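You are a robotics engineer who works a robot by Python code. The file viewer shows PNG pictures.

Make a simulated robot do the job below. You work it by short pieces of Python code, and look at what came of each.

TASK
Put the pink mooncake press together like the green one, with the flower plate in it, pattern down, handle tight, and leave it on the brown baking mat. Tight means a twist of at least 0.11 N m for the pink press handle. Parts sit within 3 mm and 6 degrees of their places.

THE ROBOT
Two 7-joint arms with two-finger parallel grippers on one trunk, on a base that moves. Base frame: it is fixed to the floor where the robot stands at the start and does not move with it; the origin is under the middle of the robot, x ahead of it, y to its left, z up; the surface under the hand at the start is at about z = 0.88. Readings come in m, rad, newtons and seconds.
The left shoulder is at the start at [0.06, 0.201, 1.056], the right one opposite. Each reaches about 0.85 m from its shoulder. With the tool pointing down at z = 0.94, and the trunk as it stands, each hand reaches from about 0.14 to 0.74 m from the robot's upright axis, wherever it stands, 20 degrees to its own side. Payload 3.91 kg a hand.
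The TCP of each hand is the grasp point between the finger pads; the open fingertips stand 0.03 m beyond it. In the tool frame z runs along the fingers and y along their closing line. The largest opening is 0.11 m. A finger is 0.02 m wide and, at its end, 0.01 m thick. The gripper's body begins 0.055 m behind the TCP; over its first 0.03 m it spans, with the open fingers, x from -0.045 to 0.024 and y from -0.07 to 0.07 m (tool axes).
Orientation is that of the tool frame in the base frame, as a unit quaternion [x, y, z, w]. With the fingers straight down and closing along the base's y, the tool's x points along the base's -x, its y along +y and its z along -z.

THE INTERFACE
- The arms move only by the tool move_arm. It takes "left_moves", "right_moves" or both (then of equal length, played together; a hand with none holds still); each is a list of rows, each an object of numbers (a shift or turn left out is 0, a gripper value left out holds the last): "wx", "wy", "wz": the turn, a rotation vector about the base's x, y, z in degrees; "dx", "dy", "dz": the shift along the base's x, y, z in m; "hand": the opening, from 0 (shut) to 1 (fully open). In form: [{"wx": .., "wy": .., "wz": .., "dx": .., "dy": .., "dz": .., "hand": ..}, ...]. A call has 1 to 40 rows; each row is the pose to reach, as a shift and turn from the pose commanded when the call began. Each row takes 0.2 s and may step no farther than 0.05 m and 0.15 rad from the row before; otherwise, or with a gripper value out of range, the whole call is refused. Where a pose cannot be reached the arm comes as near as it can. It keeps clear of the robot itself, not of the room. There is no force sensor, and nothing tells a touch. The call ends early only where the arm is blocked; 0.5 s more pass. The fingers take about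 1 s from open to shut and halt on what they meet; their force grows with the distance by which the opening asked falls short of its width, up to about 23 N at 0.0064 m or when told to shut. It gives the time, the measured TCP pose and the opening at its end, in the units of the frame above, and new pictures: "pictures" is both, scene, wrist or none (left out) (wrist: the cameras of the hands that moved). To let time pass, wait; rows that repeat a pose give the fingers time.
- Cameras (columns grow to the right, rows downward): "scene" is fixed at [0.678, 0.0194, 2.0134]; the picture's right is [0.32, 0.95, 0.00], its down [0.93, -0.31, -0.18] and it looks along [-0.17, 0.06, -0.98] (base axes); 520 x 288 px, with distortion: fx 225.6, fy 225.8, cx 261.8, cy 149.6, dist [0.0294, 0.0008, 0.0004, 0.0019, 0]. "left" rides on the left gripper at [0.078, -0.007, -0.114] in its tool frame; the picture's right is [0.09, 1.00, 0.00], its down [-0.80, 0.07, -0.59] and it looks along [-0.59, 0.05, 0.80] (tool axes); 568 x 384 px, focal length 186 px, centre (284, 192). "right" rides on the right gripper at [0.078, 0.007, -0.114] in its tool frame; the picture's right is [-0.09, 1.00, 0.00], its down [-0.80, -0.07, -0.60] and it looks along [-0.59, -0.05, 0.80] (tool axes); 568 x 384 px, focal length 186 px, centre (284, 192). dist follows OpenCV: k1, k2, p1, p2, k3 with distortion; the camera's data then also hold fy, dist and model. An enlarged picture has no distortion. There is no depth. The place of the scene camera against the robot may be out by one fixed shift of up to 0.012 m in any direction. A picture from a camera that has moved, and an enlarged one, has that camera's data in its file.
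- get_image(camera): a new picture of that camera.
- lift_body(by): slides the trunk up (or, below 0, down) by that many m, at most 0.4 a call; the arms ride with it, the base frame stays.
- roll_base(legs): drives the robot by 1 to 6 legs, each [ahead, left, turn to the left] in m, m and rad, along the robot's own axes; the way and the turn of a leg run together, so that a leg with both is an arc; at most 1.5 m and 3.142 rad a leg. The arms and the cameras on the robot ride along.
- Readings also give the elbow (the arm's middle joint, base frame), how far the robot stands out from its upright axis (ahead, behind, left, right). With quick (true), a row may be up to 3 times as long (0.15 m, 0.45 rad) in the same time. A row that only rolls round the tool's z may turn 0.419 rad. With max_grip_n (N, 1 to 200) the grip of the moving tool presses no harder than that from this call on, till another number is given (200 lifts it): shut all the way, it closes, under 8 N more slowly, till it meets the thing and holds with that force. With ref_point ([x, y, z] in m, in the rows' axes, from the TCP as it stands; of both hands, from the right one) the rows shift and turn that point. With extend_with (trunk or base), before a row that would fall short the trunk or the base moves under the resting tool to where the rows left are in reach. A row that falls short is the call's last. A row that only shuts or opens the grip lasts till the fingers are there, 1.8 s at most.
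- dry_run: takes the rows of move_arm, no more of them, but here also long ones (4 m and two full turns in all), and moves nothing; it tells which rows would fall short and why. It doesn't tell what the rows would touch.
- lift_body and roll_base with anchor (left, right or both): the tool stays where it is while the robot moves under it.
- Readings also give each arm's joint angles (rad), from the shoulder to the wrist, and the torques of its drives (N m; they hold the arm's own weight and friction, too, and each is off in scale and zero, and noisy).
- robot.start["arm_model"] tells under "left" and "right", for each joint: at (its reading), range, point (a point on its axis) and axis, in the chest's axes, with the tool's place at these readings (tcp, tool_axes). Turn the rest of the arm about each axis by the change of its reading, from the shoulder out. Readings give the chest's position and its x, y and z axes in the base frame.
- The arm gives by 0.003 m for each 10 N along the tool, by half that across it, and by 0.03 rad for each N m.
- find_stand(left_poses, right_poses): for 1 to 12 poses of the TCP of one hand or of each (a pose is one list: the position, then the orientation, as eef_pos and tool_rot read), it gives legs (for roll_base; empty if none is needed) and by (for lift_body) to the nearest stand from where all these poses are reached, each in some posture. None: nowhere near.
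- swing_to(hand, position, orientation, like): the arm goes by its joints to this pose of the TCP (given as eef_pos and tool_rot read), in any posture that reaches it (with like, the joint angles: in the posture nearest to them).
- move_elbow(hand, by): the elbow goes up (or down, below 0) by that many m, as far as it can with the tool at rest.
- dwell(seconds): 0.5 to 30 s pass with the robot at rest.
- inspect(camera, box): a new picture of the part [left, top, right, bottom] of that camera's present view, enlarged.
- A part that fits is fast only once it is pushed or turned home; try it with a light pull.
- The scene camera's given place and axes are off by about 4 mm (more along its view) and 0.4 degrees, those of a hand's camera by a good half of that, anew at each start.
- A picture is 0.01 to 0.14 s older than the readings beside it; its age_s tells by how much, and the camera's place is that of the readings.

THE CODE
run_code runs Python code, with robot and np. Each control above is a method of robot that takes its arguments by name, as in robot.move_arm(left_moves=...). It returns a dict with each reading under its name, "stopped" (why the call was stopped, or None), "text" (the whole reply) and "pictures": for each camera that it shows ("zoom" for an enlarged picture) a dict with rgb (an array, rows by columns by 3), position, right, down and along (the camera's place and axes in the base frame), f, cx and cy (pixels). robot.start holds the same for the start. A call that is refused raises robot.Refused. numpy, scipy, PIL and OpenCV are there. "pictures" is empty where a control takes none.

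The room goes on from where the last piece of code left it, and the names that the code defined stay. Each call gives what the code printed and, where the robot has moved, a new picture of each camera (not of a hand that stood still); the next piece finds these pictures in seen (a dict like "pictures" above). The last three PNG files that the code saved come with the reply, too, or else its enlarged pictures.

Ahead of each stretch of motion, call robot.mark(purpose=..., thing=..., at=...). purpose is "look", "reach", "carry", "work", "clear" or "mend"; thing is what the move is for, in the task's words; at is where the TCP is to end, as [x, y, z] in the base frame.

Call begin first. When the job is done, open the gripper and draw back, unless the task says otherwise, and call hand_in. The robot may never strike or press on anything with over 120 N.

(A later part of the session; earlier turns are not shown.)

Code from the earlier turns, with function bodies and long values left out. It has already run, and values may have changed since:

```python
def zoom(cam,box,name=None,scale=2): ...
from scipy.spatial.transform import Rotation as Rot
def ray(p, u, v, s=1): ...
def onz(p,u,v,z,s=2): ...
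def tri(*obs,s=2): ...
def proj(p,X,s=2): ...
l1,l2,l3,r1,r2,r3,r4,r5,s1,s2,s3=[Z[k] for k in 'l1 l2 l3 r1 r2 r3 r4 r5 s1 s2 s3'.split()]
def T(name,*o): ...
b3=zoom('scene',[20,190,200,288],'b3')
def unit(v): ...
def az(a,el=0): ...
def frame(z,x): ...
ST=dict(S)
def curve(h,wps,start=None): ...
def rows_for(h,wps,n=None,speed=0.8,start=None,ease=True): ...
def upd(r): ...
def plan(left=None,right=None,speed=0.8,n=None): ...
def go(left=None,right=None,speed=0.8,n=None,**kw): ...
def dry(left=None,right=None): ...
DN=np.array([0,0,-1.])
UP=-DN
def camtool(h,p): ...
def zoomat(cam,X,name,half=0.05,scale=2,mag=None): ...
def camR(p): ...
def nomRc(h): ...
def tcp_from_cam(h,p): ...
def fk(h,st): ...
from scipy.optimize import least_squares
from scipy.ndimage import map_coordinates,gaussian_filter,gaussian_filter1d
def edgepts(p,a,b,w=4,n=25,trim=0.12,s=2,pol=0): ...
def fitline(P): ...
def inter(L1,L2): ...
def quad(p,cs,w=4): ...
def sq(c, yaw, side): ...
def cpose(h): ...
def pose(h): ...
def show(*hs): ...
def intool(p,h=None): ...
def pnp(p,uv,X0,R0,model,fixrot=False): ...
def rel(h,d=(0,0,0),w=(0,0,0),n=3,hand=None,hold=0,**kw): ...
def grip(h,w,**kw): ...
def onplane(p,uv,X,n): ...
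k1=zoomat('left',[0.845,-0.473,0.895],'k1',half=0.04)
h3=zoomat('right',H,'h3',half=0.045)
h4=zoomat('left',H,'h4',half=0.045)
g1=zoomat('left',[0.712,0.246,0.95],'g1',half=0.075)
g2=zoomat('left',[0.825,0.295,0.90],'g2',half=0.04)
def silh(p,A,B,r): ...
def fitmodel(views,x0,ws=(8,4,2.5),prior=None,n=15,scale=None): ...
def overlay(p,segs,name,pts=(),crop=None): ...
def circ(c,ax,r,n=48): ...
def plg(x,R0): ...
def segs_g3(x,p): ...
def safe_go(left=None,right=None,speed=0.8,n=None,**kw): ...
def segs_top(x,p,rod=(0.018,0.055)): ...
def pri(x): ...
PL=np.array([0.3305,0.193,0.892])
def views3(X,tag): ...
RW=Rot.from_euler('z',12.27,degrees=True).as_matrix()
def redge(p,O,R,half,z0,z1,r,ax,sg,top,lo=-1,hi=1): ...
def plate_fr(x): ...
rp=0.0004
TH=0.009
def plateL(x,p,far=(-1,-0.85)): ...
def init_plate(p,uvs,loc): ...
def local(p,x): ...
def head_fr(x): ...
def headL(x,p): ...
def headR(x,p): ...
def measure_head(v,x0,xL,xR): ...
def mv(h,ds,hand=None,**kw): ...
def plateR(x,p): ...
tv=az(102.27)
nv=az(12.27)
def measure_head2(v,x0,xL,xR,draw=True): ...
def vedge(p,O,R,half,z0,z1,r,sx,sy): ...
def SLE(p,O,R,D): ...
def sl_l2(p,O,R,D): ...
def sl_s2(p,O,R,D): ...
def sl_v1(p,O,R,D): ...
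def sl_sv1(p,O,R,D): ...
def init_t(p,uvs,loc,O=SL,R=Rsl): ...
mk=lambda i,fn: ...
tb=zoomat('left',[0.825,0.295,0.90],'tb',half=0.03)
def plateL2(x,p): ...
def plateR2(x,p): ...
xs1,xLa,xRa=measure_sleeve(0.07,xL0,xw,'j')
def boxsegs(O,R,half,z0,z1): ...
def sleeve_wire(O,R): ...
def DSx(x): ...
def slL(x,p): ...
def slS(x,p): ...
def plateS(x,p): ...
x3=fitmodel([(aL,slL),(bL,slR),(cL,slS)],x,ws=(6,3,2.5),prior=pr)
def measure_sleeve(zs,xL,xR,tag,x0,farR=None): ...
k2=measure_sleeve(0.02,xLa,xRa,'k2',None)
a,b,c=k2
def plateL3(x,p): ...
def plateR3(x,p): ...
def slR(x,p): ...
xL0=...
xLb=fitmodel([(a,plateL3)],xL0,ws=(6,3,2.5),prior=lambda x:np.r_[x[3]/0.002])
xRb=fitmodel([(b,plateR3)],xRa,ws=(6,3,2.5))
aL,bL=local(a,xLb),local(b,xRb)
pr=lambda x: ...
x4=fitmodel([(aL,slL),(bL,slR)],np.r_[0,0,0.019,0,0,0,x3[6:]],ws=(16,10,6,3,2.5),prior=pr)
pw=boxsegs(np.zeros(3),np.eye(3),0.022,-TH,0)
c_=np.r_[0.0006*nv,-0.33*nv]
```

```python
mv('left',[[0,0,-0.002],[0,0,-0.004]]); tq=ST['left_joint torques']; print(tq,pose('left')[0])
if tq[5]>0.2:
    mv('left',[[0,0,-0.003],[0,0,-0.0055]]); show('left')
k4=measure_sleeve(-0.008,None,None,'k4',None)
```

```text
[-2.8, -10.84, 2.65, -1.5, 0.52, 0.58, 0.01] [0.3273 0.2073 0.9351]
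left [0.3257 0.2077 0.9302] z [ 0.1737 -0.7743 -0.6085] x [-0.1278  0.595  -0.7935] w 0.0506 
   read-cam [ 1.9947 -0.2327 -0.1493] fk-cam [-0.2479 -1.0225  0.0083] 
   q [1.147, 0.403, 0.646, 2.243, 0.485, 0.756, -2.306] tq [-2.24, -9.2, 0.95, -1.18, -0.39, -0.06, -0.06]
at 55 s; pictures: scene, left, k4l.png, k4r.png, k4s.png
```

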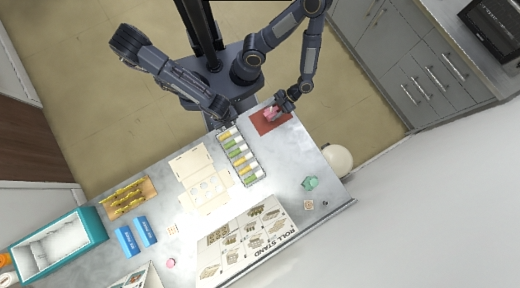

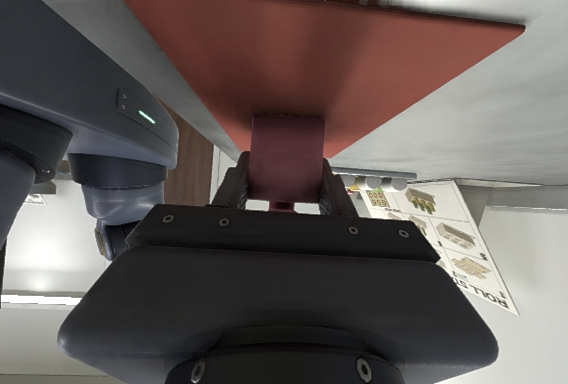

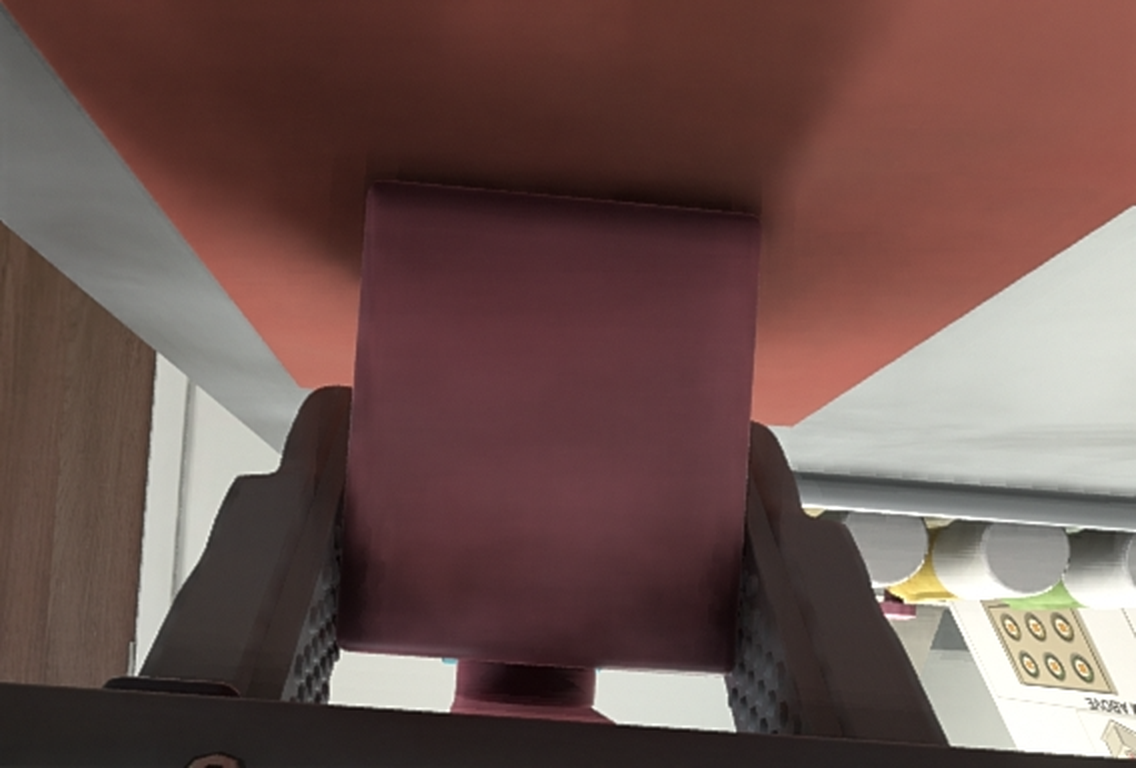

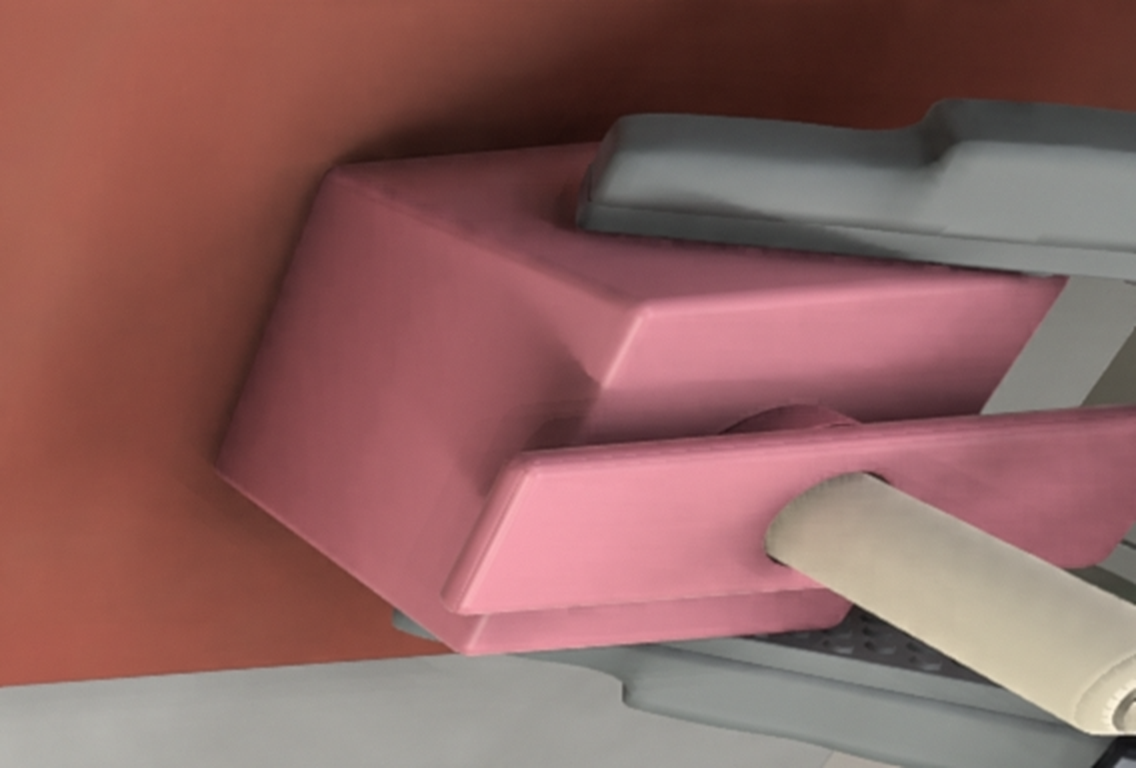

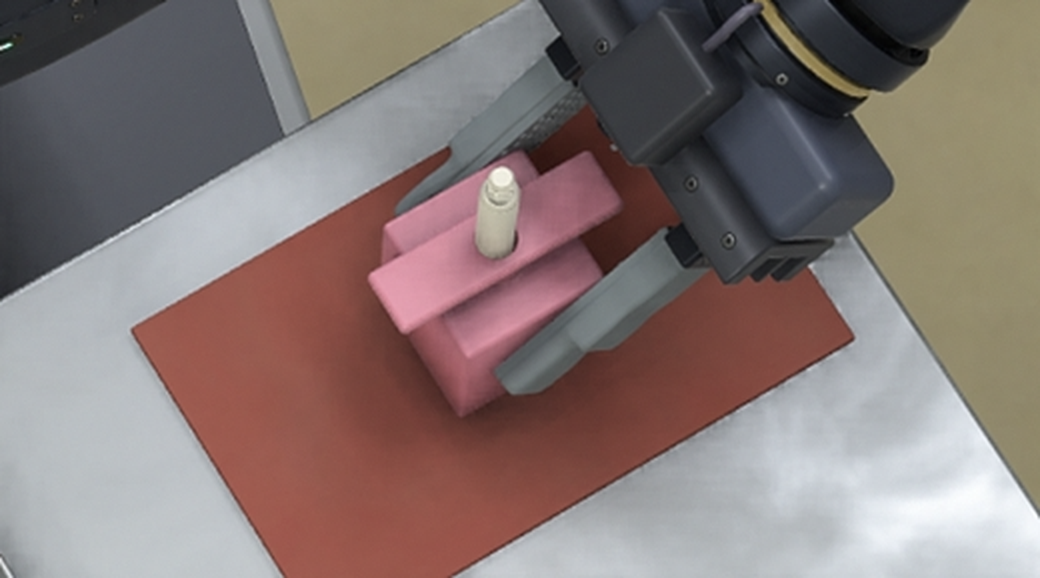

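```python
robot.mark(purpose='clear',thing='pink sleeve',at=[0.37,0.29,1.11])
grip('left',0.075)
Pl,Rl=pose('left')
r=safe_go(left=[(Pl-0.05*Rl[:,2]+0.012*tv,Rl,None),([0.325,0.29,1.04],frame(az(-78,-58),az(102,-30)),None),([0.36,0.29,1.11],frame(DN,az(135)),0.045)],pictures='both')
e1=zoom('scene',[290,110,400,200],'e1'); e2=zoom('right',[150,0,568,130],'e2'); e3=zoom('left',[0,0,568,220],'e3')
```

```text
left width 0.0748 t 55.9
rows 13 t 59.1
left [0.3588 0.29   1.1094] z [ 0.0044  0.0017 -1.    ] x [-0.708   0.7063 -0.0019] w 0.0446 
   read-cam [ 0.9285 -0.0625 -0.2834] fk-cam [-1.6925 -0.5242 -0.2454] 
   q [1.292, -0.08, 1.243, 1.805, -0.283, 1.349, -0.775] tq [-2.58, -5.61, 1.77, -6.11, -0.07, 0.14, 0.0]
at 59 s; pictures: scene, left, e1.png, e2.png, e3.png
```

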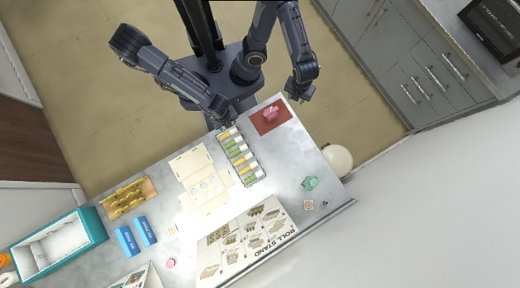

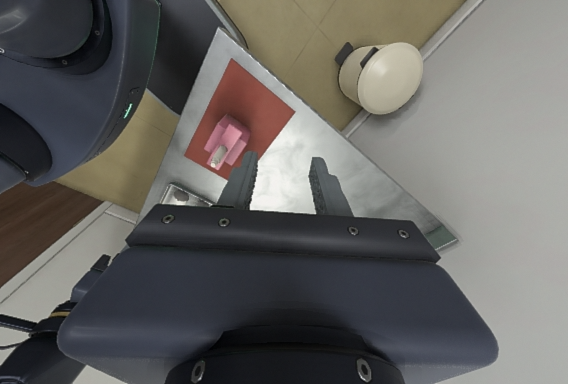

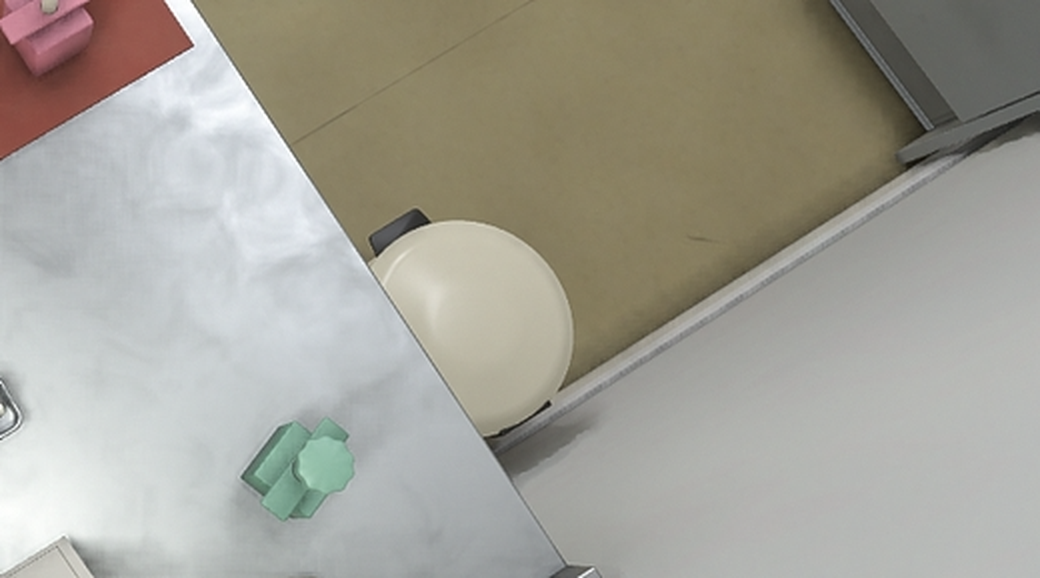

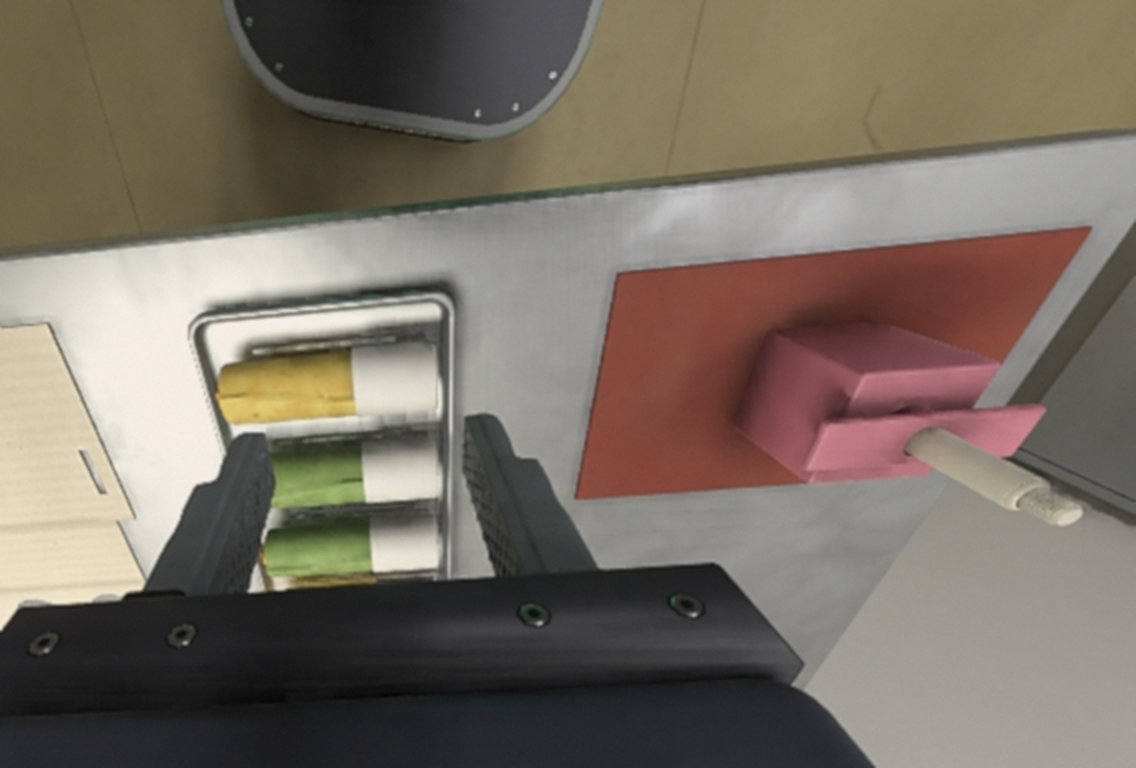

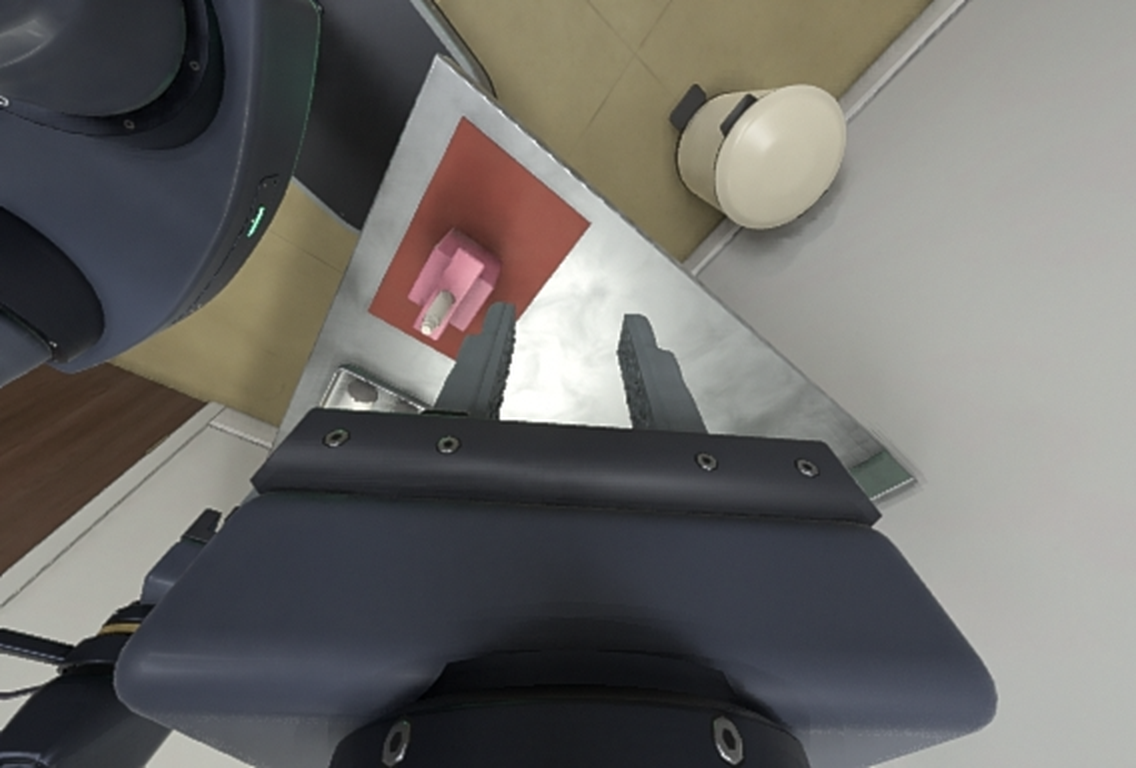

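```python
A_=12.0; Nn=az(A_); Tt=az(A_+90)
nt=lambda X:np.array([X@Nn,X@Tt,X[2]]).round(3)
print('table corner',nt(onz(e3,437,55,0.879)),'left edge',nt(onz(e3,800,367,0.879)),'front',nt(onz(e3,285,425,0.879)),nt(onz(e2,0,262,0.879)),nt(onz(e2,1130,138,0.879)))
for z in (0.2,0.28):
    print('base',z,[onz(e2,*uv,z)[:2].round(3).tolist() for uv in [(222,0),(240,55),(285,105),(320,118),(470,138),(520,130),(570,85),(603,0)]])
    print('   left view',[onz(e3,*uv,z)[:2].round(3).tolist() for uv in [(425,0),(470,55),(495,95),(295,182),(355,228)]])
print('chest',[onz(e3,*uv,0.87)[:2].round(3).tolist() for uv in [(320,10),(310,120),(285,195),(200,315),(110,360),(60,375)]])
X,e=tri((e1,465,325),(e3,782,155)); print('bin top',nt(X),e,'radius',np.linalg.norm(onz(e1,573,325,X[2])-X))
print('pedal',nt(onz(e1,392,222,0.03)),nt(onz(e3,684,103,0.03)),'wall',nt(onz(e1,700,295,0.0)),'cabinet',nt(onz(e1,900,155,0)))
X,e=tri((s3,527,495),(k1,597,312)); print('knob top',X,nt(X),e)
X2,e=tri((s1,717,420),(g2,694,436)); print('tube top',X2,nt(X2),e)
X3,e=tri((s1,566,174),(g1,868,640)); print('green top',X3,nt(X3),e)
print('ice top',nt(tri((b3,722,341),(k1,70,535))[0]))
print('card3 corner',nt(onz(k1,298,212,0.879)),'card1 corner',nt(onz(k1,851,66,0.879)))
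```

```text
table corner [0.273 0.239 0.879] left edge [0.71  0.249 0.879] front [ 0.28  -0.197  0.879] [ 0.281 -0.26   0.879] [0.275 0.213 0.879]
base 0.2 [[0.137, -0.243], [0.187, -0.22], [0.233, -0.158], [0.241, -0.107], [0.236, 0.114], [0.217, 0.184], [0.16, 0.238], [0.074, 0.25]]
   left view [[-0.009, 0.239], [0.101, 0.245], [0.179, 0.237], [-0.018, -0.259], [0.134, -0.243]]
base 0.28 [[0.148, -0.225], [0.194, -0.205], [0.235, -0.147], [0.243, -0.101], [0.238, 0.101], [0.221, 0.165], [0.169, 0.214], [0.091, 0.225]]
   left view [[0.015, 0.247], [0.116, 0.253], [0.188, 0.245], [0.007, -0.212], [0.147, -0.198]]
chest [[0.15, 0.247], [0.176, 0.184], [0.188, 0.117], [0.185, -0.061], [0.142, -0.198], [0.111, -0.267]]
bin top [0.75  0.476 0.341] [0.0064 0.0064] radius 0.11897194794934728
pedal [0.591 0.572 0.03 ] [0.591 0.467 0.03 ] wall [0.897 0.897 0.   ] cabinet [0.878 1.262 0.   ]
knob top [ 0.8487 -0.4708  0.9029] [ 0.732 -0.637  0.903] [0.005 0.005]
tube top [0.8239 0.2954 0.9157] [0.867 0.118 0.916] [0.0035 0.0035]
green top [0.7136 0.2521 1.0151] [0.75  0.098 1.015] [0.0054 0.0054]
ice top [ 0.619 -0.674  0.956]
card3 corner [ 0.679 -0.716  0.879] card1 corner [ 0.723 -0.51   0.879]
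at 59 s; pictures: none, as the robot has not moved
```

View /workdir/runs/start0/tb.png

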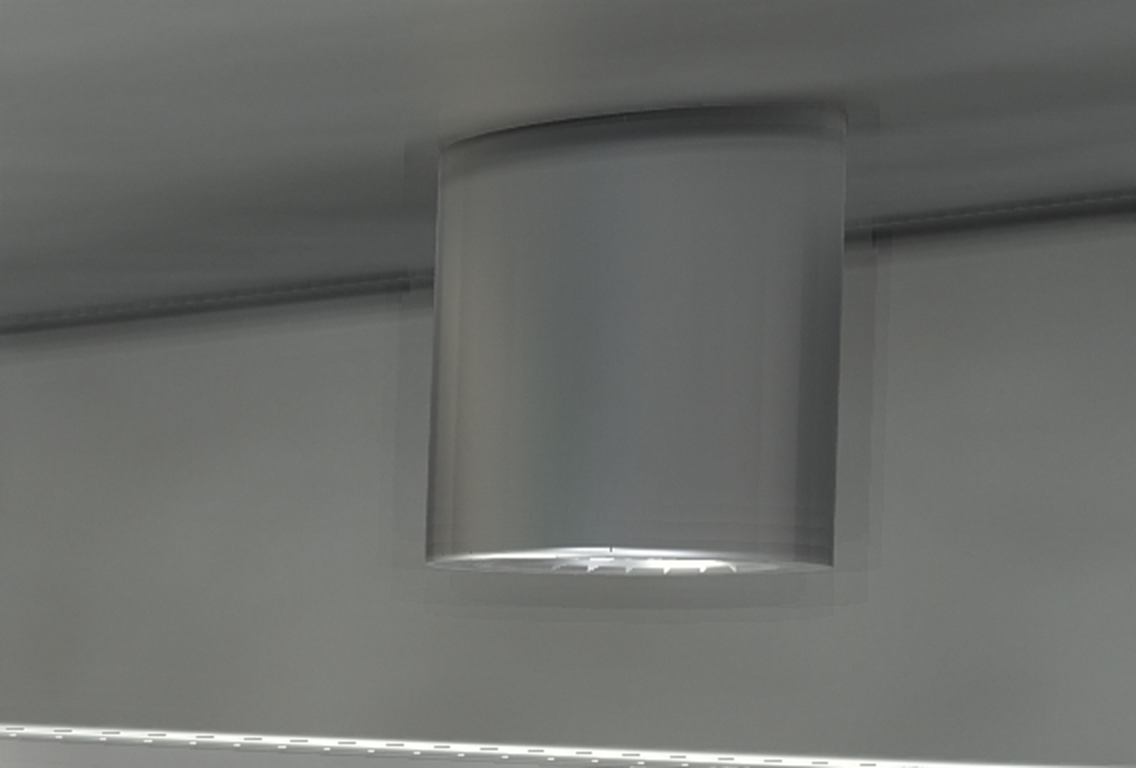

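```python
print('crease',[nt(onz(g2,*uv,0.879)).tolist() for uv in [(421,768),(820,330),(1108,3)]],[nt(onz(tb,*uv,0.879)).tolist() for uv in [(0,326),(1130,200)]])
# backsplash top front edge: intersect with plane n=crease
nc=nt(onz(g2,820,330,0.879))[0]
print('top',[nt(onplane(g2,uv,Nn*nc,Nn)).tolist() for uv in [(905,762),(1130,545)]],[nt(onplane(tb,uv,Nn*nc,Nn)).tolist() for uv in [(0,731),(900,764)]])
print('scene top',[nt(onz(s1,*uv,0.96)).tolist() for uv in [(770,575),(1036,395),(815,575),(1036,425)]])
X,e=tri((tb,630,564),(g2,694,436)); print('tube top',X,nt(X),e)
d=np.linalg.norm(X-tb['position']); r1_,r2_=ray(tb,426,561,2)[1],ray(tb,834,566,2)[1]; print('tube dia',d*np.linalg.norm(r1_-r2_))
print('green bottom corners',[nt(onz(g1,*uv,0.879)).tolist() for uv in [(342,92),(577,42),(336,258)]])
print('green flange',[nt(onz(s1,*uv,0.949)).tolist() for uv in [(572,85),(612,120),(492,280),(448,245)]])
print('green knob',nt(onz(s1,566,174,1.017)),np.linalg.norm(onz(s1,623,180,1.017)-onz(s1,510,176,1.017)))
Xg,e=tri((r2,635,630),(g1,868,640)); print('green top by hands',nt(Xg),e)
# left hand's parts as seen by the right camera at the hand-over
st=h3['st']; Pq,Rq=tcp_from_cam('left',h4)
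def tp(uv,axis,val,p=h3):
    o,d=ray(p,*uv,2); o=Rq.T@(o-Pq); d=Rq.T@d; return (o+d*(val-o[axis])/d[axis]).round(3).tolist()
print('lens',tp((170,34),2,-0.114),'housing',[tp(uv,2,-0.10) for uv in [(78,20),(122,95),(225,85)]],'bracket',tp((300,50),2,-0.125))
print('module',[tp(uv,2,-0.06) for uv in [(828,195),(830,5)]])
zoom('scene',[270,50,340,115],'e4');
```

```text
crease [[0.925, 0.025, 0.879], [0.925, 0.117, 0.879], [0.924, 0.17, 0.879]] [[0.928, 0.034, 0.879], [0.928, 0.118, 0.879]]
top [[0.925, 0.076, 0.928], [0.925, 0.115, 0.927]] [[0.925, 0.038, 0.929], [0.925, 0.108, 0.928]]
scene top [[0.914, 0.091, 0.96], [0.911, 0.214, 0.96], [0.923, 0.105, 0.96], [0.92, 0.208, 0.96]]
tube top [0.8287 0.2976 0.9142] [0.872 0.119 0.914] [0.0002 0.0002]
tube dia 0.02035300825920909
green bottom corners [[0.723, 0.114, 0.879], [0.769, 0.131, 0.879], [0.74, 0.067, 0.879]]
green flange [[0.724, 0.129, 0.949], [0.744, 0.135, 0.949], [0.771, 0.062, 0.949], [0.752, 0.055, 0.949]]
green knob [0.747 0.094 1.017] 0.04092271228544307
green top by hands [0.755 0.101 1.015] [0.0004 0.0004]
lens [0.079, -0.006, -0.114] housing [[0.092, -0.013, -0.1], [0.087, 0.002, -0.1], [0.067, 0.001, -0.1]] bracket [0.056, 0.003, -0.125]
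module [[-0.045, 0.017, -0.06], [-0.045, -0.014, -0.06]]
at 59 s; pictures: e4.png
```

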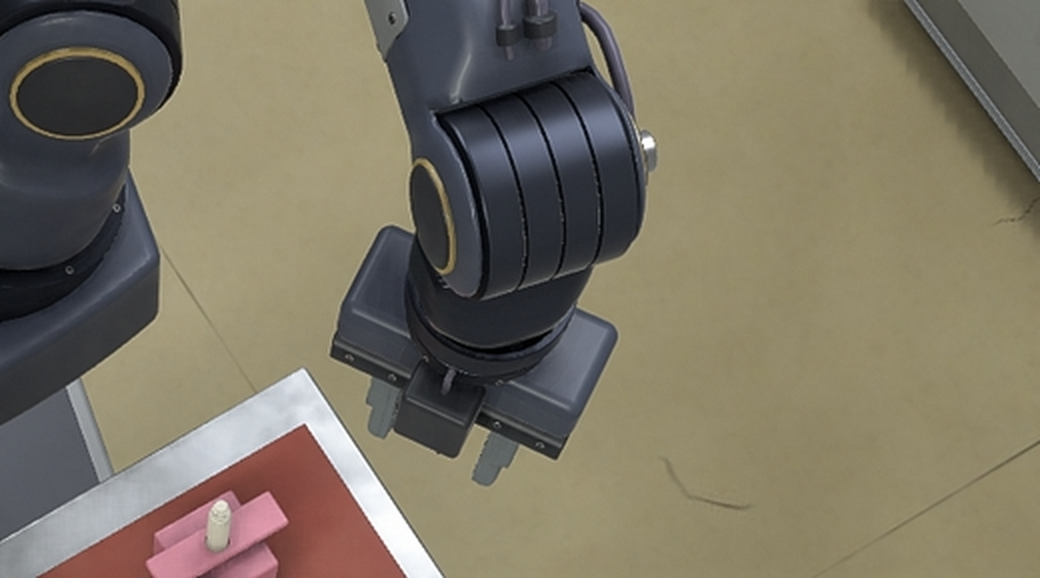

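```python
def boxpts(lo,hi,step=0.006):
    g=np.meshgrid(*[np.linspace(l,h,max(2,int((h-l)/step)+1)) for l,h in zip(lo,hi)]); return np.stack([k.ravel() for k in g],1)
def handpts(w):
    P=[boxpts((-.025,-.07,-.112),(.025,.07,-.055)),boxpts((-.046,-.018,-.1),(-.024,.018,-.055)),boxpts((.06,-.025,-.145),(.098,.025,-.098)),boxpts((.03,-.012,-.145),(.07,.012,-.12)),boxpts((-.036,-.036,-.17),(.036,.036,-.112),0.01),boxpts((-.05,-.05,-.25),(.05,.05,-.17),0.012)]
    for s in(1,-1):
        P.append(boxpts((-.011,w/2,0.0),(.011,w/2+.011,.031),0.005)*[1,s,1]); P.append(boxpts((-.011,w/2,-.055),(.011,w/2+.02,0.005),0.006)*[1,s,1])
    return np.vstack(P)
def sdbox(P,c,yaw,half):
    q=np.abs((P-c)@Rot.from_euler('z',yaw,degrees=True).as_matrix())-half; return np.linalg.norm(np.maximum(q,0),axis=1)+np.minimum(q.max(1),0)
def sdcyl(P,c,r,z0,z1):
    q=np.stack([np.linalg.norm(P[:,:2]-c,axis=1)-r,np.abs(P[:,2]-(z0+z1)/2)-(z1-z0)/2],1); return np.linalg.norm(np.maximum(q,0),axis=1)+np.minimum(q.max(1),0)
GC=np.array([0.755,0.10])
def clear_tube(P):  # table frame (n,t,height)
    g=min(sdbox(P,np.r_[GC,0.03],20,np.array([.026,.026,.03])).min(),sdbox(P,np.r_[GC,0.068],20,np.array([.011,.04,.003])).min(),sdcyl(P,GC,0.011,0,0.125).min(),sdcyl(P,GC,0.021,0.122,0.138).min())
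    w=min((0.935-P[:,0]).min(),sdbox(P,np.array([0.935,0,0.025]),0,np.array([.01,.25,.025])).min())
    return g,w,P[:,2].min()
HP=handpts(0.042); res=[]
for back in range(95,181,5):
    for a in range(0,66,5):
        for side in(1,-1):
            z=-np.sin(np.radians(a))*az(back)+np.cos(np.radians(a))*DN; R=frame(z,side*az(back))
            T_=np.array([0.872,0.119,0.024])-0.022*z
            res.append((back,a,side)+clear_tube(HP@R.T+T_))
res=np.array(res); o=np.argsort(-np.minimum(res[:,3],res[:,4])); print(res[o[:14]])
def se2(leg,s):
    a,l,th=np.array(leg)*s
    if abs(th)<1e-9: return np.array([a,l,0])
    return np.array([(a*np.sin(th)-l*(1-np.cos(th)))/th,(a*(1-np.cos(th))+l*np.sin(th))/th,th])
def leg_to(p0,p1):
    c,s=np.cos(p0[2]),np.sin(p0[2]); d=np.array([[c,s],[-s,c]])@(np.array(p1[:2])-p0[:2]); th=p1[2]-p0[2]
    V=np.eye(2) if abs(th)<1e-9 else np.array([[np.sin(th),-(1-np.cos(th))],[1-np.cos(th),np.sin(th)]])/th
    return np.r_[np.linalg.solve(V,d),th]
def along(p0,leg,s):
    q=se2(leg,s); c,s_=np.cos(p0[2]),np.sin(p0[2]); return np.r_[np.array(p0[:2])+np.array([[c,-s_],[s_,c]])@q[:2],p0[2]+q[2]]
ang=np.radians(np.arange(0,360,6))
BASEP=np.array([[ (0.125 if np.cos(a)>0 else -0.19)+ (0.12 if np.cos(a)>0 else 0.1)*np.cos(a), np.sign(np.sin(a)+1e-9)*(0.13 if np.cos(a)>0 else 0.15)+(0.12 if np.cos(a)>0 else 0.1)*np.sin(a)] for a in ang]+[[0.245,y] for y in np.linspace(-.13,.13,9)]+[[x,s*.25] for x in np.linspace(-.19,.125,9) for s in(1,-1)])
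CHEST=np.array([[x,s*y] for x,y in[(0.15,0.25),(0.178,0.184),(0.19,0.117),(0.197,0.05),(0.198,0),(0.11,0.27),(0,0.27)] for s in(1,-1)])
def check_leg(p0,leg):
    out=[]
    for s in np.linspace(0,1,21):
        p=along(p0,leg,s); R=np.array([[np.cos(p[2]),-np.sin(p[2])],[np.sin(p[2]),np.cos(p[2])]])
        r_=[]
        for S_ in(BASEP,CHEST):
            P=np.c_[S_@R.T+p[:2],np.zeros(len(S_))]; r_.append(sdbox(P,np.array([0.277+0.5,0.245-1.5,0]),0,np.array([0.5,1.5,1])).min())
        P=np.c_[BASEP@R.T+p[:2],np.zeros(len(BASEP))]; r_.append(min(sdcyl(P,np.array([0.755,0.5]),0.135,-1,1).min(),sdbox(P,np.array([0.62,0.515,0]),0,np.array([.035,.06,1])).min()))
        out.append(r_)
    return np.array(out)
p0=np.array([0,0,np.radians(-12)]); pK=np.array([-0.055,-0.49,np.radians(55)]); pC=np.array([0.25,0.545,np.radians(-85)])
for a_,b2_ in((p0,pK),(pK,pC)):
    lg=leg_to(a_,b2_); print('leg',lg,np.hypot(*lg[:2])); print(check_leg(a_,lg).T.round(3))
```

```text
[[155.      10.       1.       0.0207   0.0232   0.0132]
 [155.      15.       1.       0.0201   0.0277   0.0125]
 [115.      65.       1.       0.0196   0.0186  -0.0141]
 [115.      65.      -1.       0.0196   0.0186   0.0102]
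 [115.      60.       1.       0.0194   0.0184  -0.0009]
 [115.      60.      -1.       0.0194   0.0184   0.01  ]
 [150.      10.       1.       0.0254   0.0183   0.0132]
 [115.      55.      -1.       0.0193   0.0182   0.0098]
 [115.      55.       1.       0.0193   0.0182   0.0098]
 [115.      50.      -1.       0.0195   0.0177   0.0098]
 [115.      50.       1.       0.0195   0.0177   0.0098]
 [125.      30.       1.       0.0157   0.0153   0.0107]
 [125.      30.      -1.       0.0157   0.0153   0.0107]
 [115.      45.      -1.       0.02     0.0151   0.0099]]
leg [-0.2445 -0.4616  1.1694] 0.5223330267470262
[[0.008 0.03  0.052 0.072 0.086 0.09  0.093 0.094 0.095 0.095 0.094 0.092 0.089 0.086 0.081 0.075 0.069 0.061 0.053 0.044 0.034]
 [0.065 0.088 0.107 0.123 0.136 0.145 0.15  0.152 0.15  0.148 0.145 0.139 0.131 0.121 0.112 0.101 0.09  0.079 0.067 0.054 0.041]
 [0.441 0.466 0.491 0.517 0.542 0.567 0.592 0.617 0.642 0.667 0.691 0.714 0.737 0.76  0.782 0.804 0.825 0.845 0.865 0.882 0.896]]
leg [ 0.0348  1.4024 -2.4435] 1.4028547741286308
[[0.034 0.086 0.134 0.179 0.219 0.253 0.283 0.306 0.318 0.296 0.268 0.235 0.202 0.17  0.141 0.115 0.095 0.08  0.068 0.06  0.056]
 [0.041 0.1   0.156 0.211 0.262 0.305 0.339 0.362 0.367 0.353 0.323 0.29  0.258 0.229 0.201 0.173 0.151 0.136 0.117 0.109 0.103]
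 [0.896 0.888 0.872 0.851 0.827 0.799 0.768 0.733 0.696 0.655 0.612 0.566 0.517 0.467 0.414 0.36  0.304 0.247 0.189 0.132 0.076]]
at 59 s; pictures: none, as the robot has not moved
```

```python
def base_nt():
    x,y,th=ST['robot x, y, heading']; X=np.array([x,y,0]); return np.array([X@Nn,X@Tt,th-np.radians(A_)])
pK=np.array([-0.063,-0.49,np.radians(55)]); lg=leg_to(base_nt(),pK); print(lg)
KN=np.array([0.851,-0.470,0.903])
robot.mark(purpose='reach',thing='pink press handle',at=(KN+[0,0,0.02]).tolist())
r=upd(robot.roll_base(legs=[[float(k) for k in lg]])); print(r['text']); print(base_nt()); show()
```

```text
[-0.2523 -0.4584  1.1684]
time_s: 62.5
left_eef_pos: [-0.086, -0.0509, 1.1082]
left_tool_rot: [-0.2, 0.98, 0.002, 0.0]
left_width: 0.0446
left_joint angles: [1.292, -0.075, 1.246, 1.805, -0.288, 1.349, -0.771]
left_joint torques: [-2.41, -5.68, 1.95, -6.08, -0.06, 0.14, 0.02]
left_elbow: [-0.2038, -0.3378, 1.3834]
right_eef_pos: [0.2018, -0.1844, 1.0188]
right_tool_rot: [-0.647, 0.763, -0.001, 0.002]
right_width: 0.0603
right_joint angles: [-0.908, 0.414, -0.297, 1.923, -0.195, 1.035, 0.525]
right_joint torques: [-3.22, -8.3, 2.26, -5.48, 0.1, 0.26, 0.13]
right_elbow: [0.2941, -0.4382, 1.3862]
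trunk travel left (down, up): [-0.5, 0.09]
robot x, y, heading: [0.0542, -0.4963, 1.187]
stands out: [0.417, 0.287, 0.365, 0.298]
chest position: [0.0498, -0.4926, 1.0557]
chest axes: [[0.3722, 0.9281, -0.0014], [-0.9281, 0.3722, -0.0009], [-0.0003, 0.0016, 1.0]]
cut short: leg 1
[-0.0502 -0.4967  0.9776]
left [-0.0853 -0.0527  1.1092] z [ 0.0023  0.0036 -1.    ] x [-0.9204 -0.3909 -0.0035] w 0.0446 
   read-cam [-0.7117  1.7539 -0.9891] fk-cam [-1.1808 -1.1849 -0.9335] 
   q [1.292, -0.075, 1.246, 1.805, -0.288, 1.349, -0.771] tq [-2.41, -5.68, 1.95, -6.08, -0.06, 0.14, 0.02]
right [ 0.2027 -0.1857  1.0192] z [ 0.0029  0.0015 -1.    ] x [-0.1662 -0.9861 -0.002 ] w 0.0603 
   read-cam [-0.895   1.273  -0.3744] fk-cam [-0.8995 -0.2535  0.4453] 
   q [-0.908, 0.414, -0.297, 1.923, -0.195, 1.035, 0.525] tq [-3.22, -8.3, 2.26, -5.48, 0.1, 0.26, 0.13]
at 63 s; pictures: scene, right, left
```

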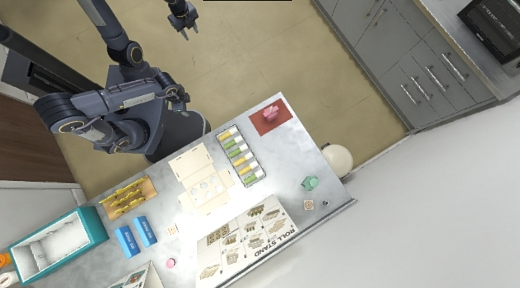

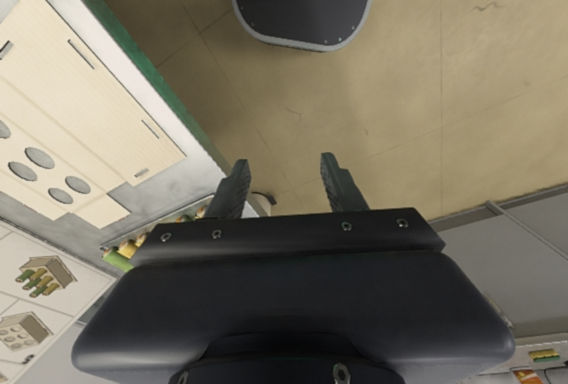

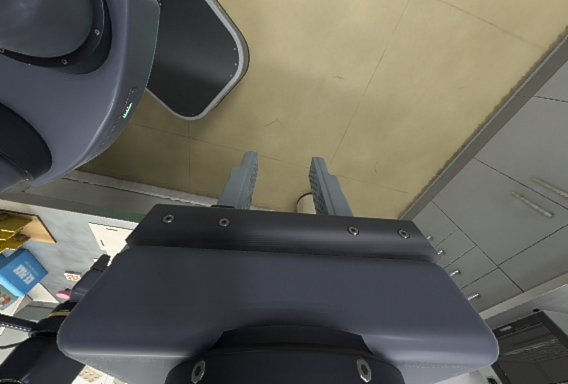

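```python
print({k:v for k,v in r.items() if k not in('pictures','text') and 'left' not in k and 'right' not in k})
n1=zoom('scene',[60,110,220,230],'n1'); n2=zoom('left',[0,110,200,330],'n2'); n3=zoom('right',[100,0,400,200],'n3')
```

```text
{'stopped': None, 'time_s': 62.5, 'robot x, y, heading': [0.0542, -0.4963, 1.187], 'stands out': [0.417, 0.287, 0.365, 0.298], 'chest position': [0.0498, -0.4926, 1.0557], 'chest axes': [[0.3722, 0.9281, -0.0014], [-0.9281, 0.3722, -0.0009], [-0.0003, 0.0016, 1.0]], 'cut short': 'leg 1'}
at 63 s; pictures: n1.png, n2.png, n3.png
```

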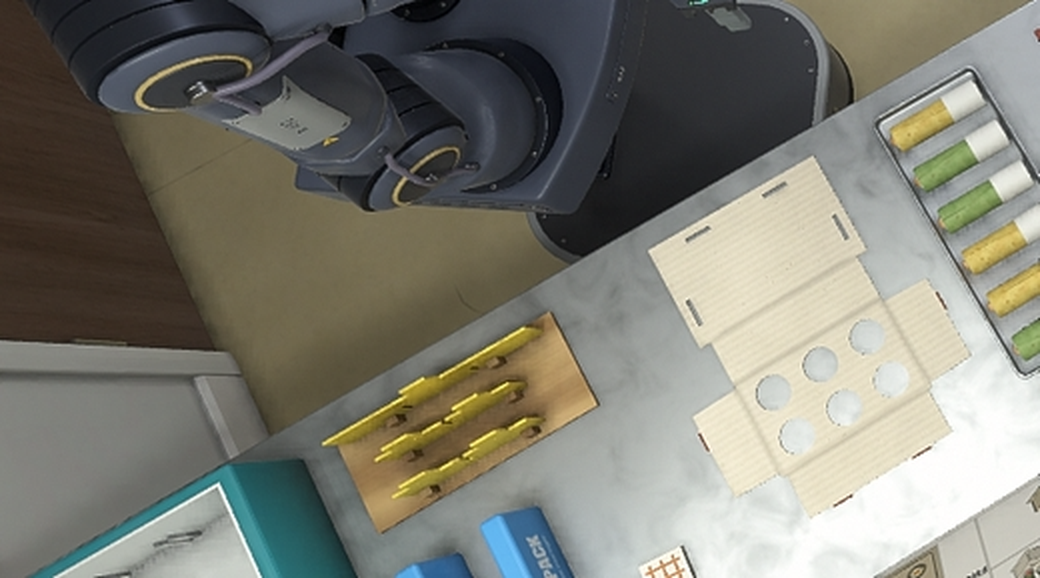

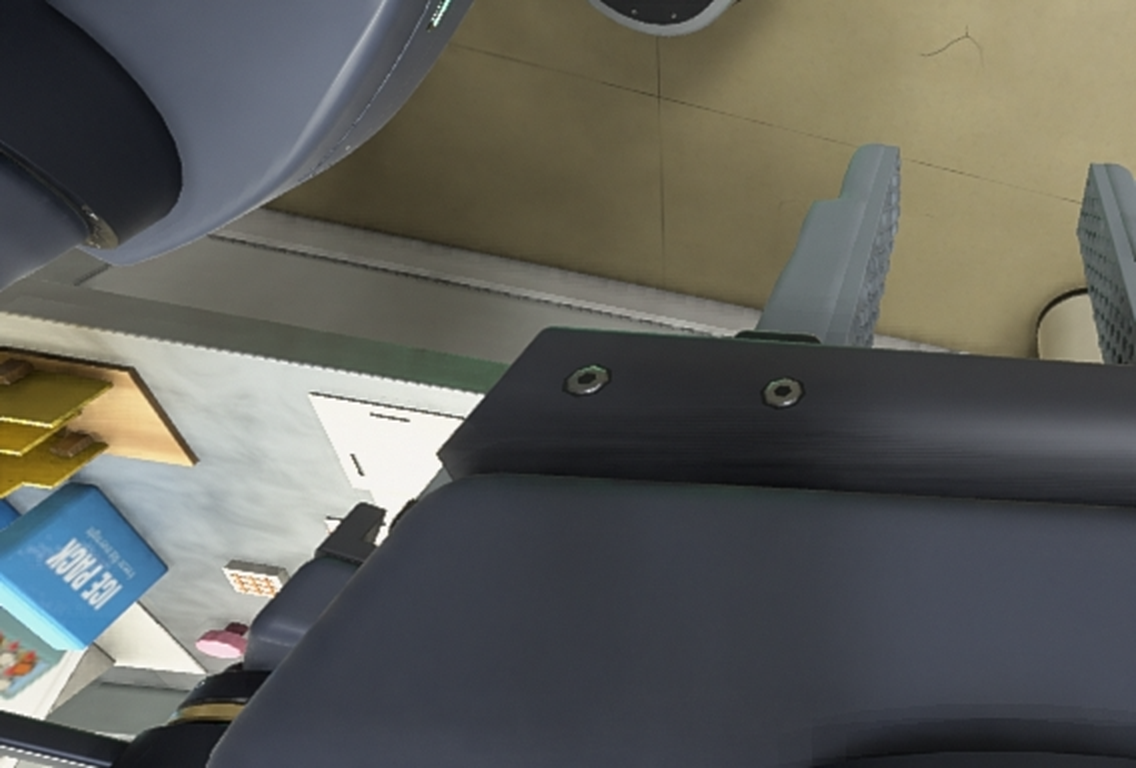

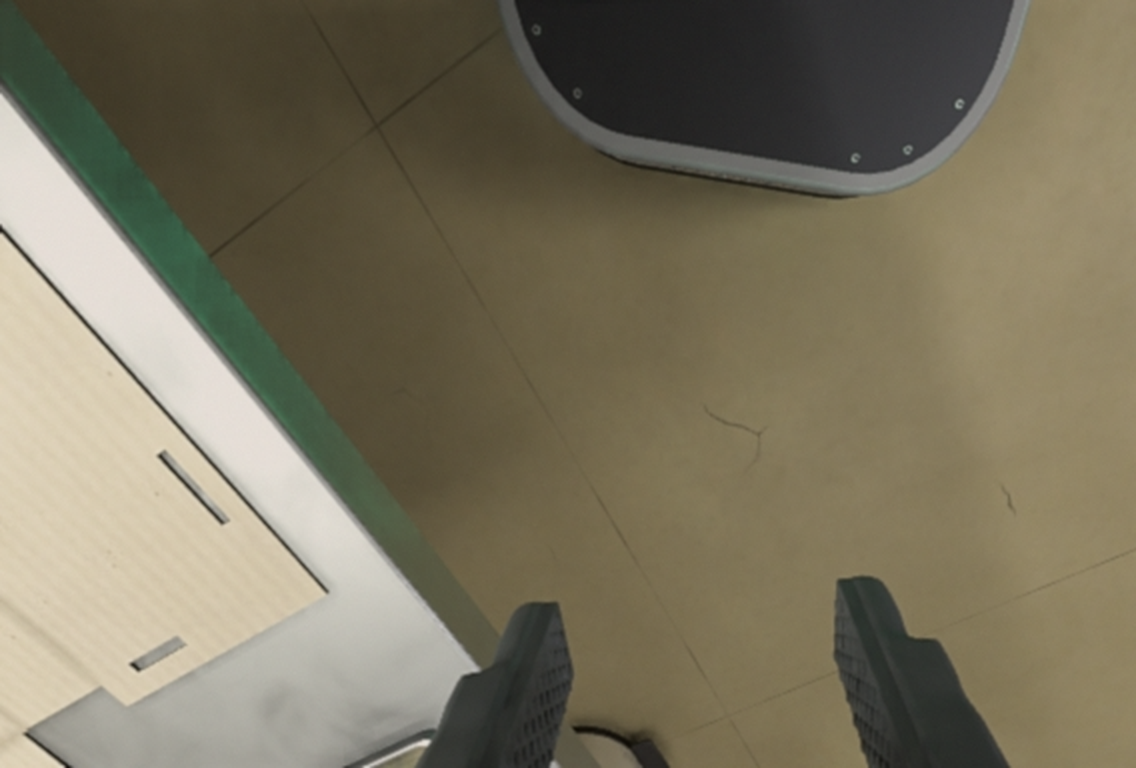

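```python
W=lambda n,t,z:Nn*n+Tt*t+np.array([0,0,z])
Rk=frame(DN,az(A_+112))
r=safe_go(right=[(W(0.42,-0.50,1.04),frame(DN,az(A_+175)),0.064),(W(0.68,-0.625,1.01),Rk,0.064),(W(0.734,-0.634,0.965),Rk,0.064)])
if r: kb=zoomat('right',KN,'kb',half=0.05); ks=zoomat('scene',KN,'ks',mag=5)
```

```text
rows 24 t 68.4
right [ 0.8511 -0.4683  0.9661] z [ 0.0009  0.0028 -1.    ] x [-0.5587  0.8294  0.0018] w 0.0642 
   read-cam [-0.3687  2.287   1.0571] fk-cam [-0.916  -0.2707  1.3915] 
   q [0.698, 0.834, -1.002, 0.768, 0.616, 1.438, 0.824] tq [-4.21, -18.53, -1.48, -5.27, 0.07, 0.23, 0.16]
at 68 s; pictures: scene, right, kb.png, ks.png
```

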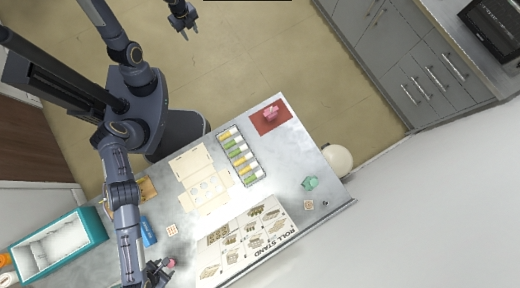

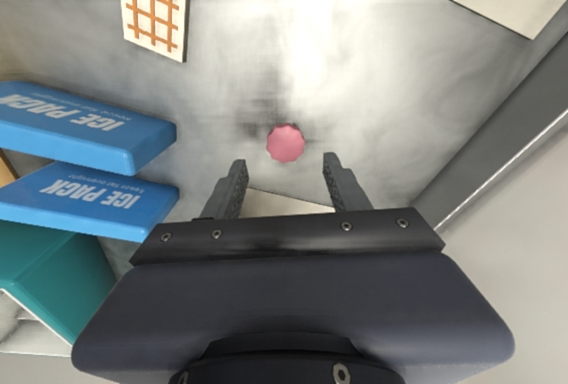

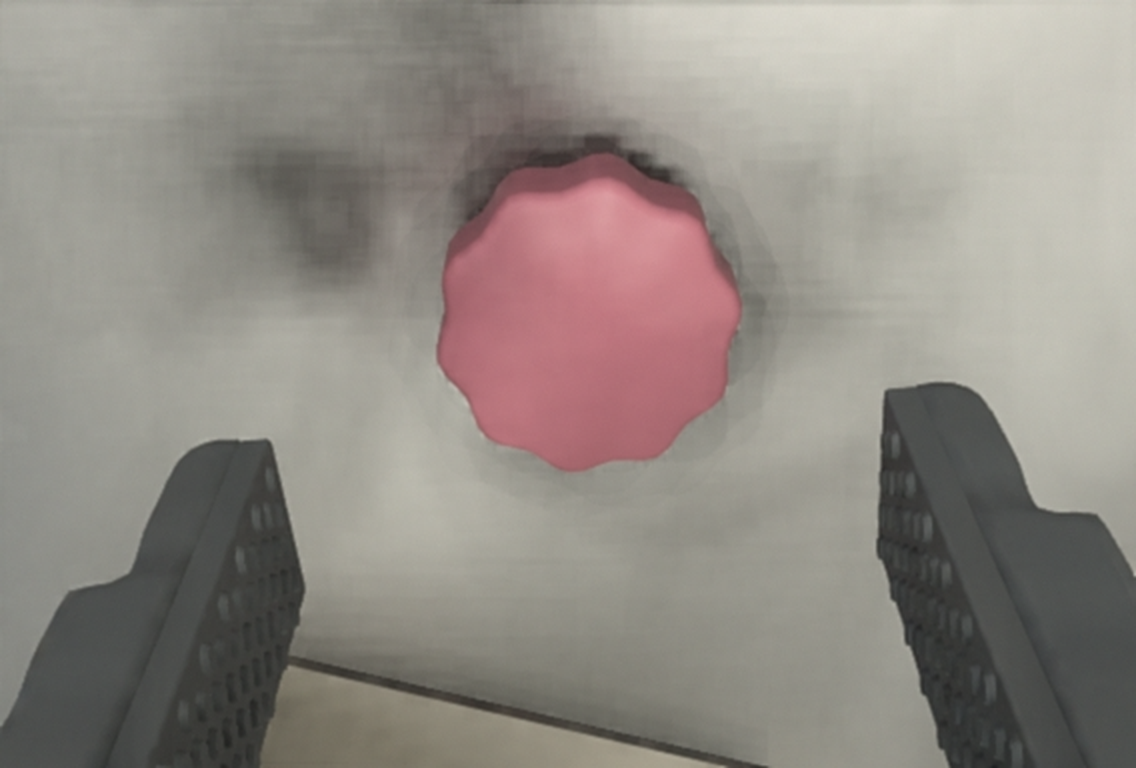

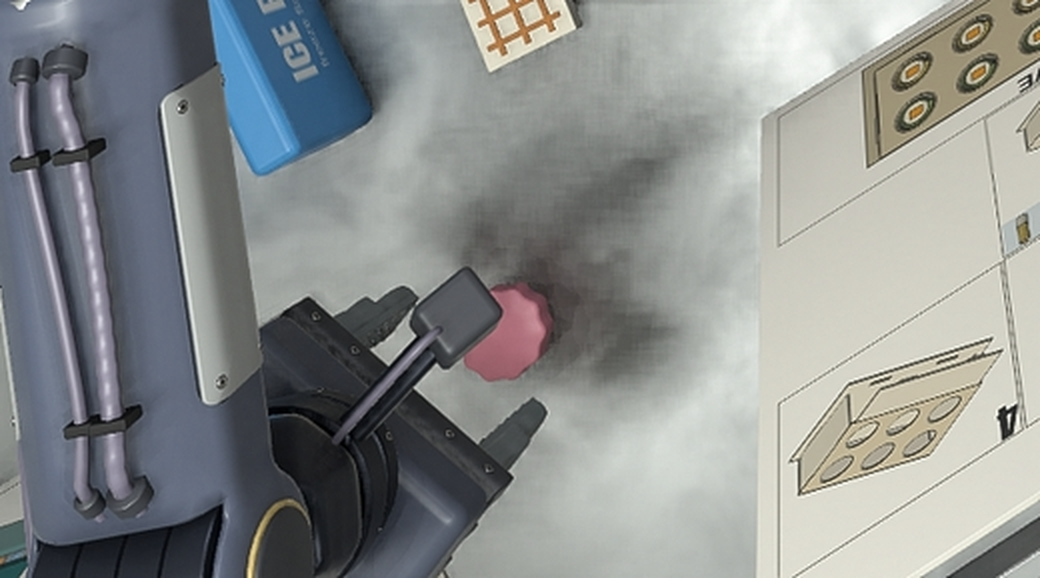

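```python
def pinkness(p):
    g=p['rgb'].astype(float); return (g[...,0]-g[...,1])/(g[...,0]+g[...,1]+20)
def radial_edges(p,c,r0,r1,angs,s=2):
    m=pinkness(p); out=[]
    rr=np.arange(r0,r1,0.25)
    for a in angs:
        P=(np.array(c)[None]+rr[:,None]*np.array([np.cos(a),np.sin(a)])+.5)/s-.5
        v=map_coordinates(m,[P[:,1],P[:,0]],order=1); g=gaussian_filter1d(v,5,order=1); k=np.argmin(g)
        out.append(np.array(c)+rr[k]*np.array([np.cos(a),np.sin(a)]))
    return np.array(out)
def knob_res(p,pts,C,R0,A,ph,TK,axis=UP):
    rs_=[]
    for dz in (-0.0008,-TK/2,-TK+0.0005):
        X=np.array([onplane(p,uv,C+axis*dz,axis) for uv in pts])-C
        th=np.arctan2(X[:,1],X[:,0]); rs_.append(np.hypot(X[:,0],X[:,1])-(R0+A*np.cos(10*(th-ph))))
    return np.min(rs_,0)
def fit_knob(p,pts,C0,x0=None,free_z=False,fixR=None,TK=0.011,axis=UP):
    best=None
    for ph in np.radians(np.arange(0,36,9)):
        f=lambda x:np.r_[knob_res(p,pts,x[:3],x[3],x[4],x[5],TK,axis)*1000,(0 if free_z else (x[2]-C0[2])*1e5),(0 if fixR is None else (x[3]-fixR)*1e6)]
        s=least_squares(f,np.r_[C0,0.0195,0.0006,ph],loss='soft_l1',f_scale=0.2,x_scale=[1e-3]*5+[0.05])
        if s.x[4]>0 and (best is None or s.cost<best.cost): best=s
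    x=best.x; print('knob',x[:3],'R0,A mm',x[3:5]*1000,'phase',np.degrees(x[5])%36,'rms mm',best.fun.std().round(3)); return x
angs=np.radians(np.arange(0,360,4))
pts=radial_edges(s3,(528,494),45,75,angs); xk0=fit_knob(s3,pts,np.array([0.845,-0.473,0.904]))
pts=radial_edges(kb,(589,313),120,185,angs); xk=fit_knob(kb,pts,KN+[0,0,0.001]); xk=fit_knob(kb,pts,KN,free_z=True,fixR=xk0[3])
# heights from the earlier side view
for n_,uv in [('hub bottom',(628,181)),('disc bottom',(608,252)),('disc top',(597,311))]:
    o,d=ray(k1,*uv,2); k=((KN[:2]-o[:2])@d[:2])/(d[:2]@d[:2]); print(n_,o+k*d)
D_=np.linalg.norm(KN-k1['position']); print('hub dia',D_*np.linalg.norm(ray(k1,584,205,2)[1]-ray(k1,661,208,2)[1]),'disc',D_*np.linalg.norm(ray(k1,516,275,2)[1]-ray(k1,687,280,2)[1]))
Pr,Rr=pose('right'); print('tool y az',np.degrees(np.arctan2(Rr[1,1],Rr[0,1])))
```

```text
knob [ 0.8451 -0.4751  0.904 ] R0,A mm [19.376   0.6734] phase 3.752813929797863 rms mm 0.359
knob [ 0.8497 -0.4623  0.904 ] R0,A mm [19.0529  0.6559] phase 3.742629409886872 rms mm 0.132
knob [ 0.8503 -0.4633  0.9011] R0,A mm [19.376   0.6608] phase 3.7406279200457346 rms mm 0.14
hub bottom [ 0.8515 -0.4697  0.8781]
disc bottom [ 0.8518 -0.4695  0.8911]
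disc top [ 0.8531 -0.4686  0.902 ]
hub dia 0.017786273740712594 disc 0.04002569072667044
tool y az 33.963279585177155
at 68 s; pictures: none, as the robot has not moved
```

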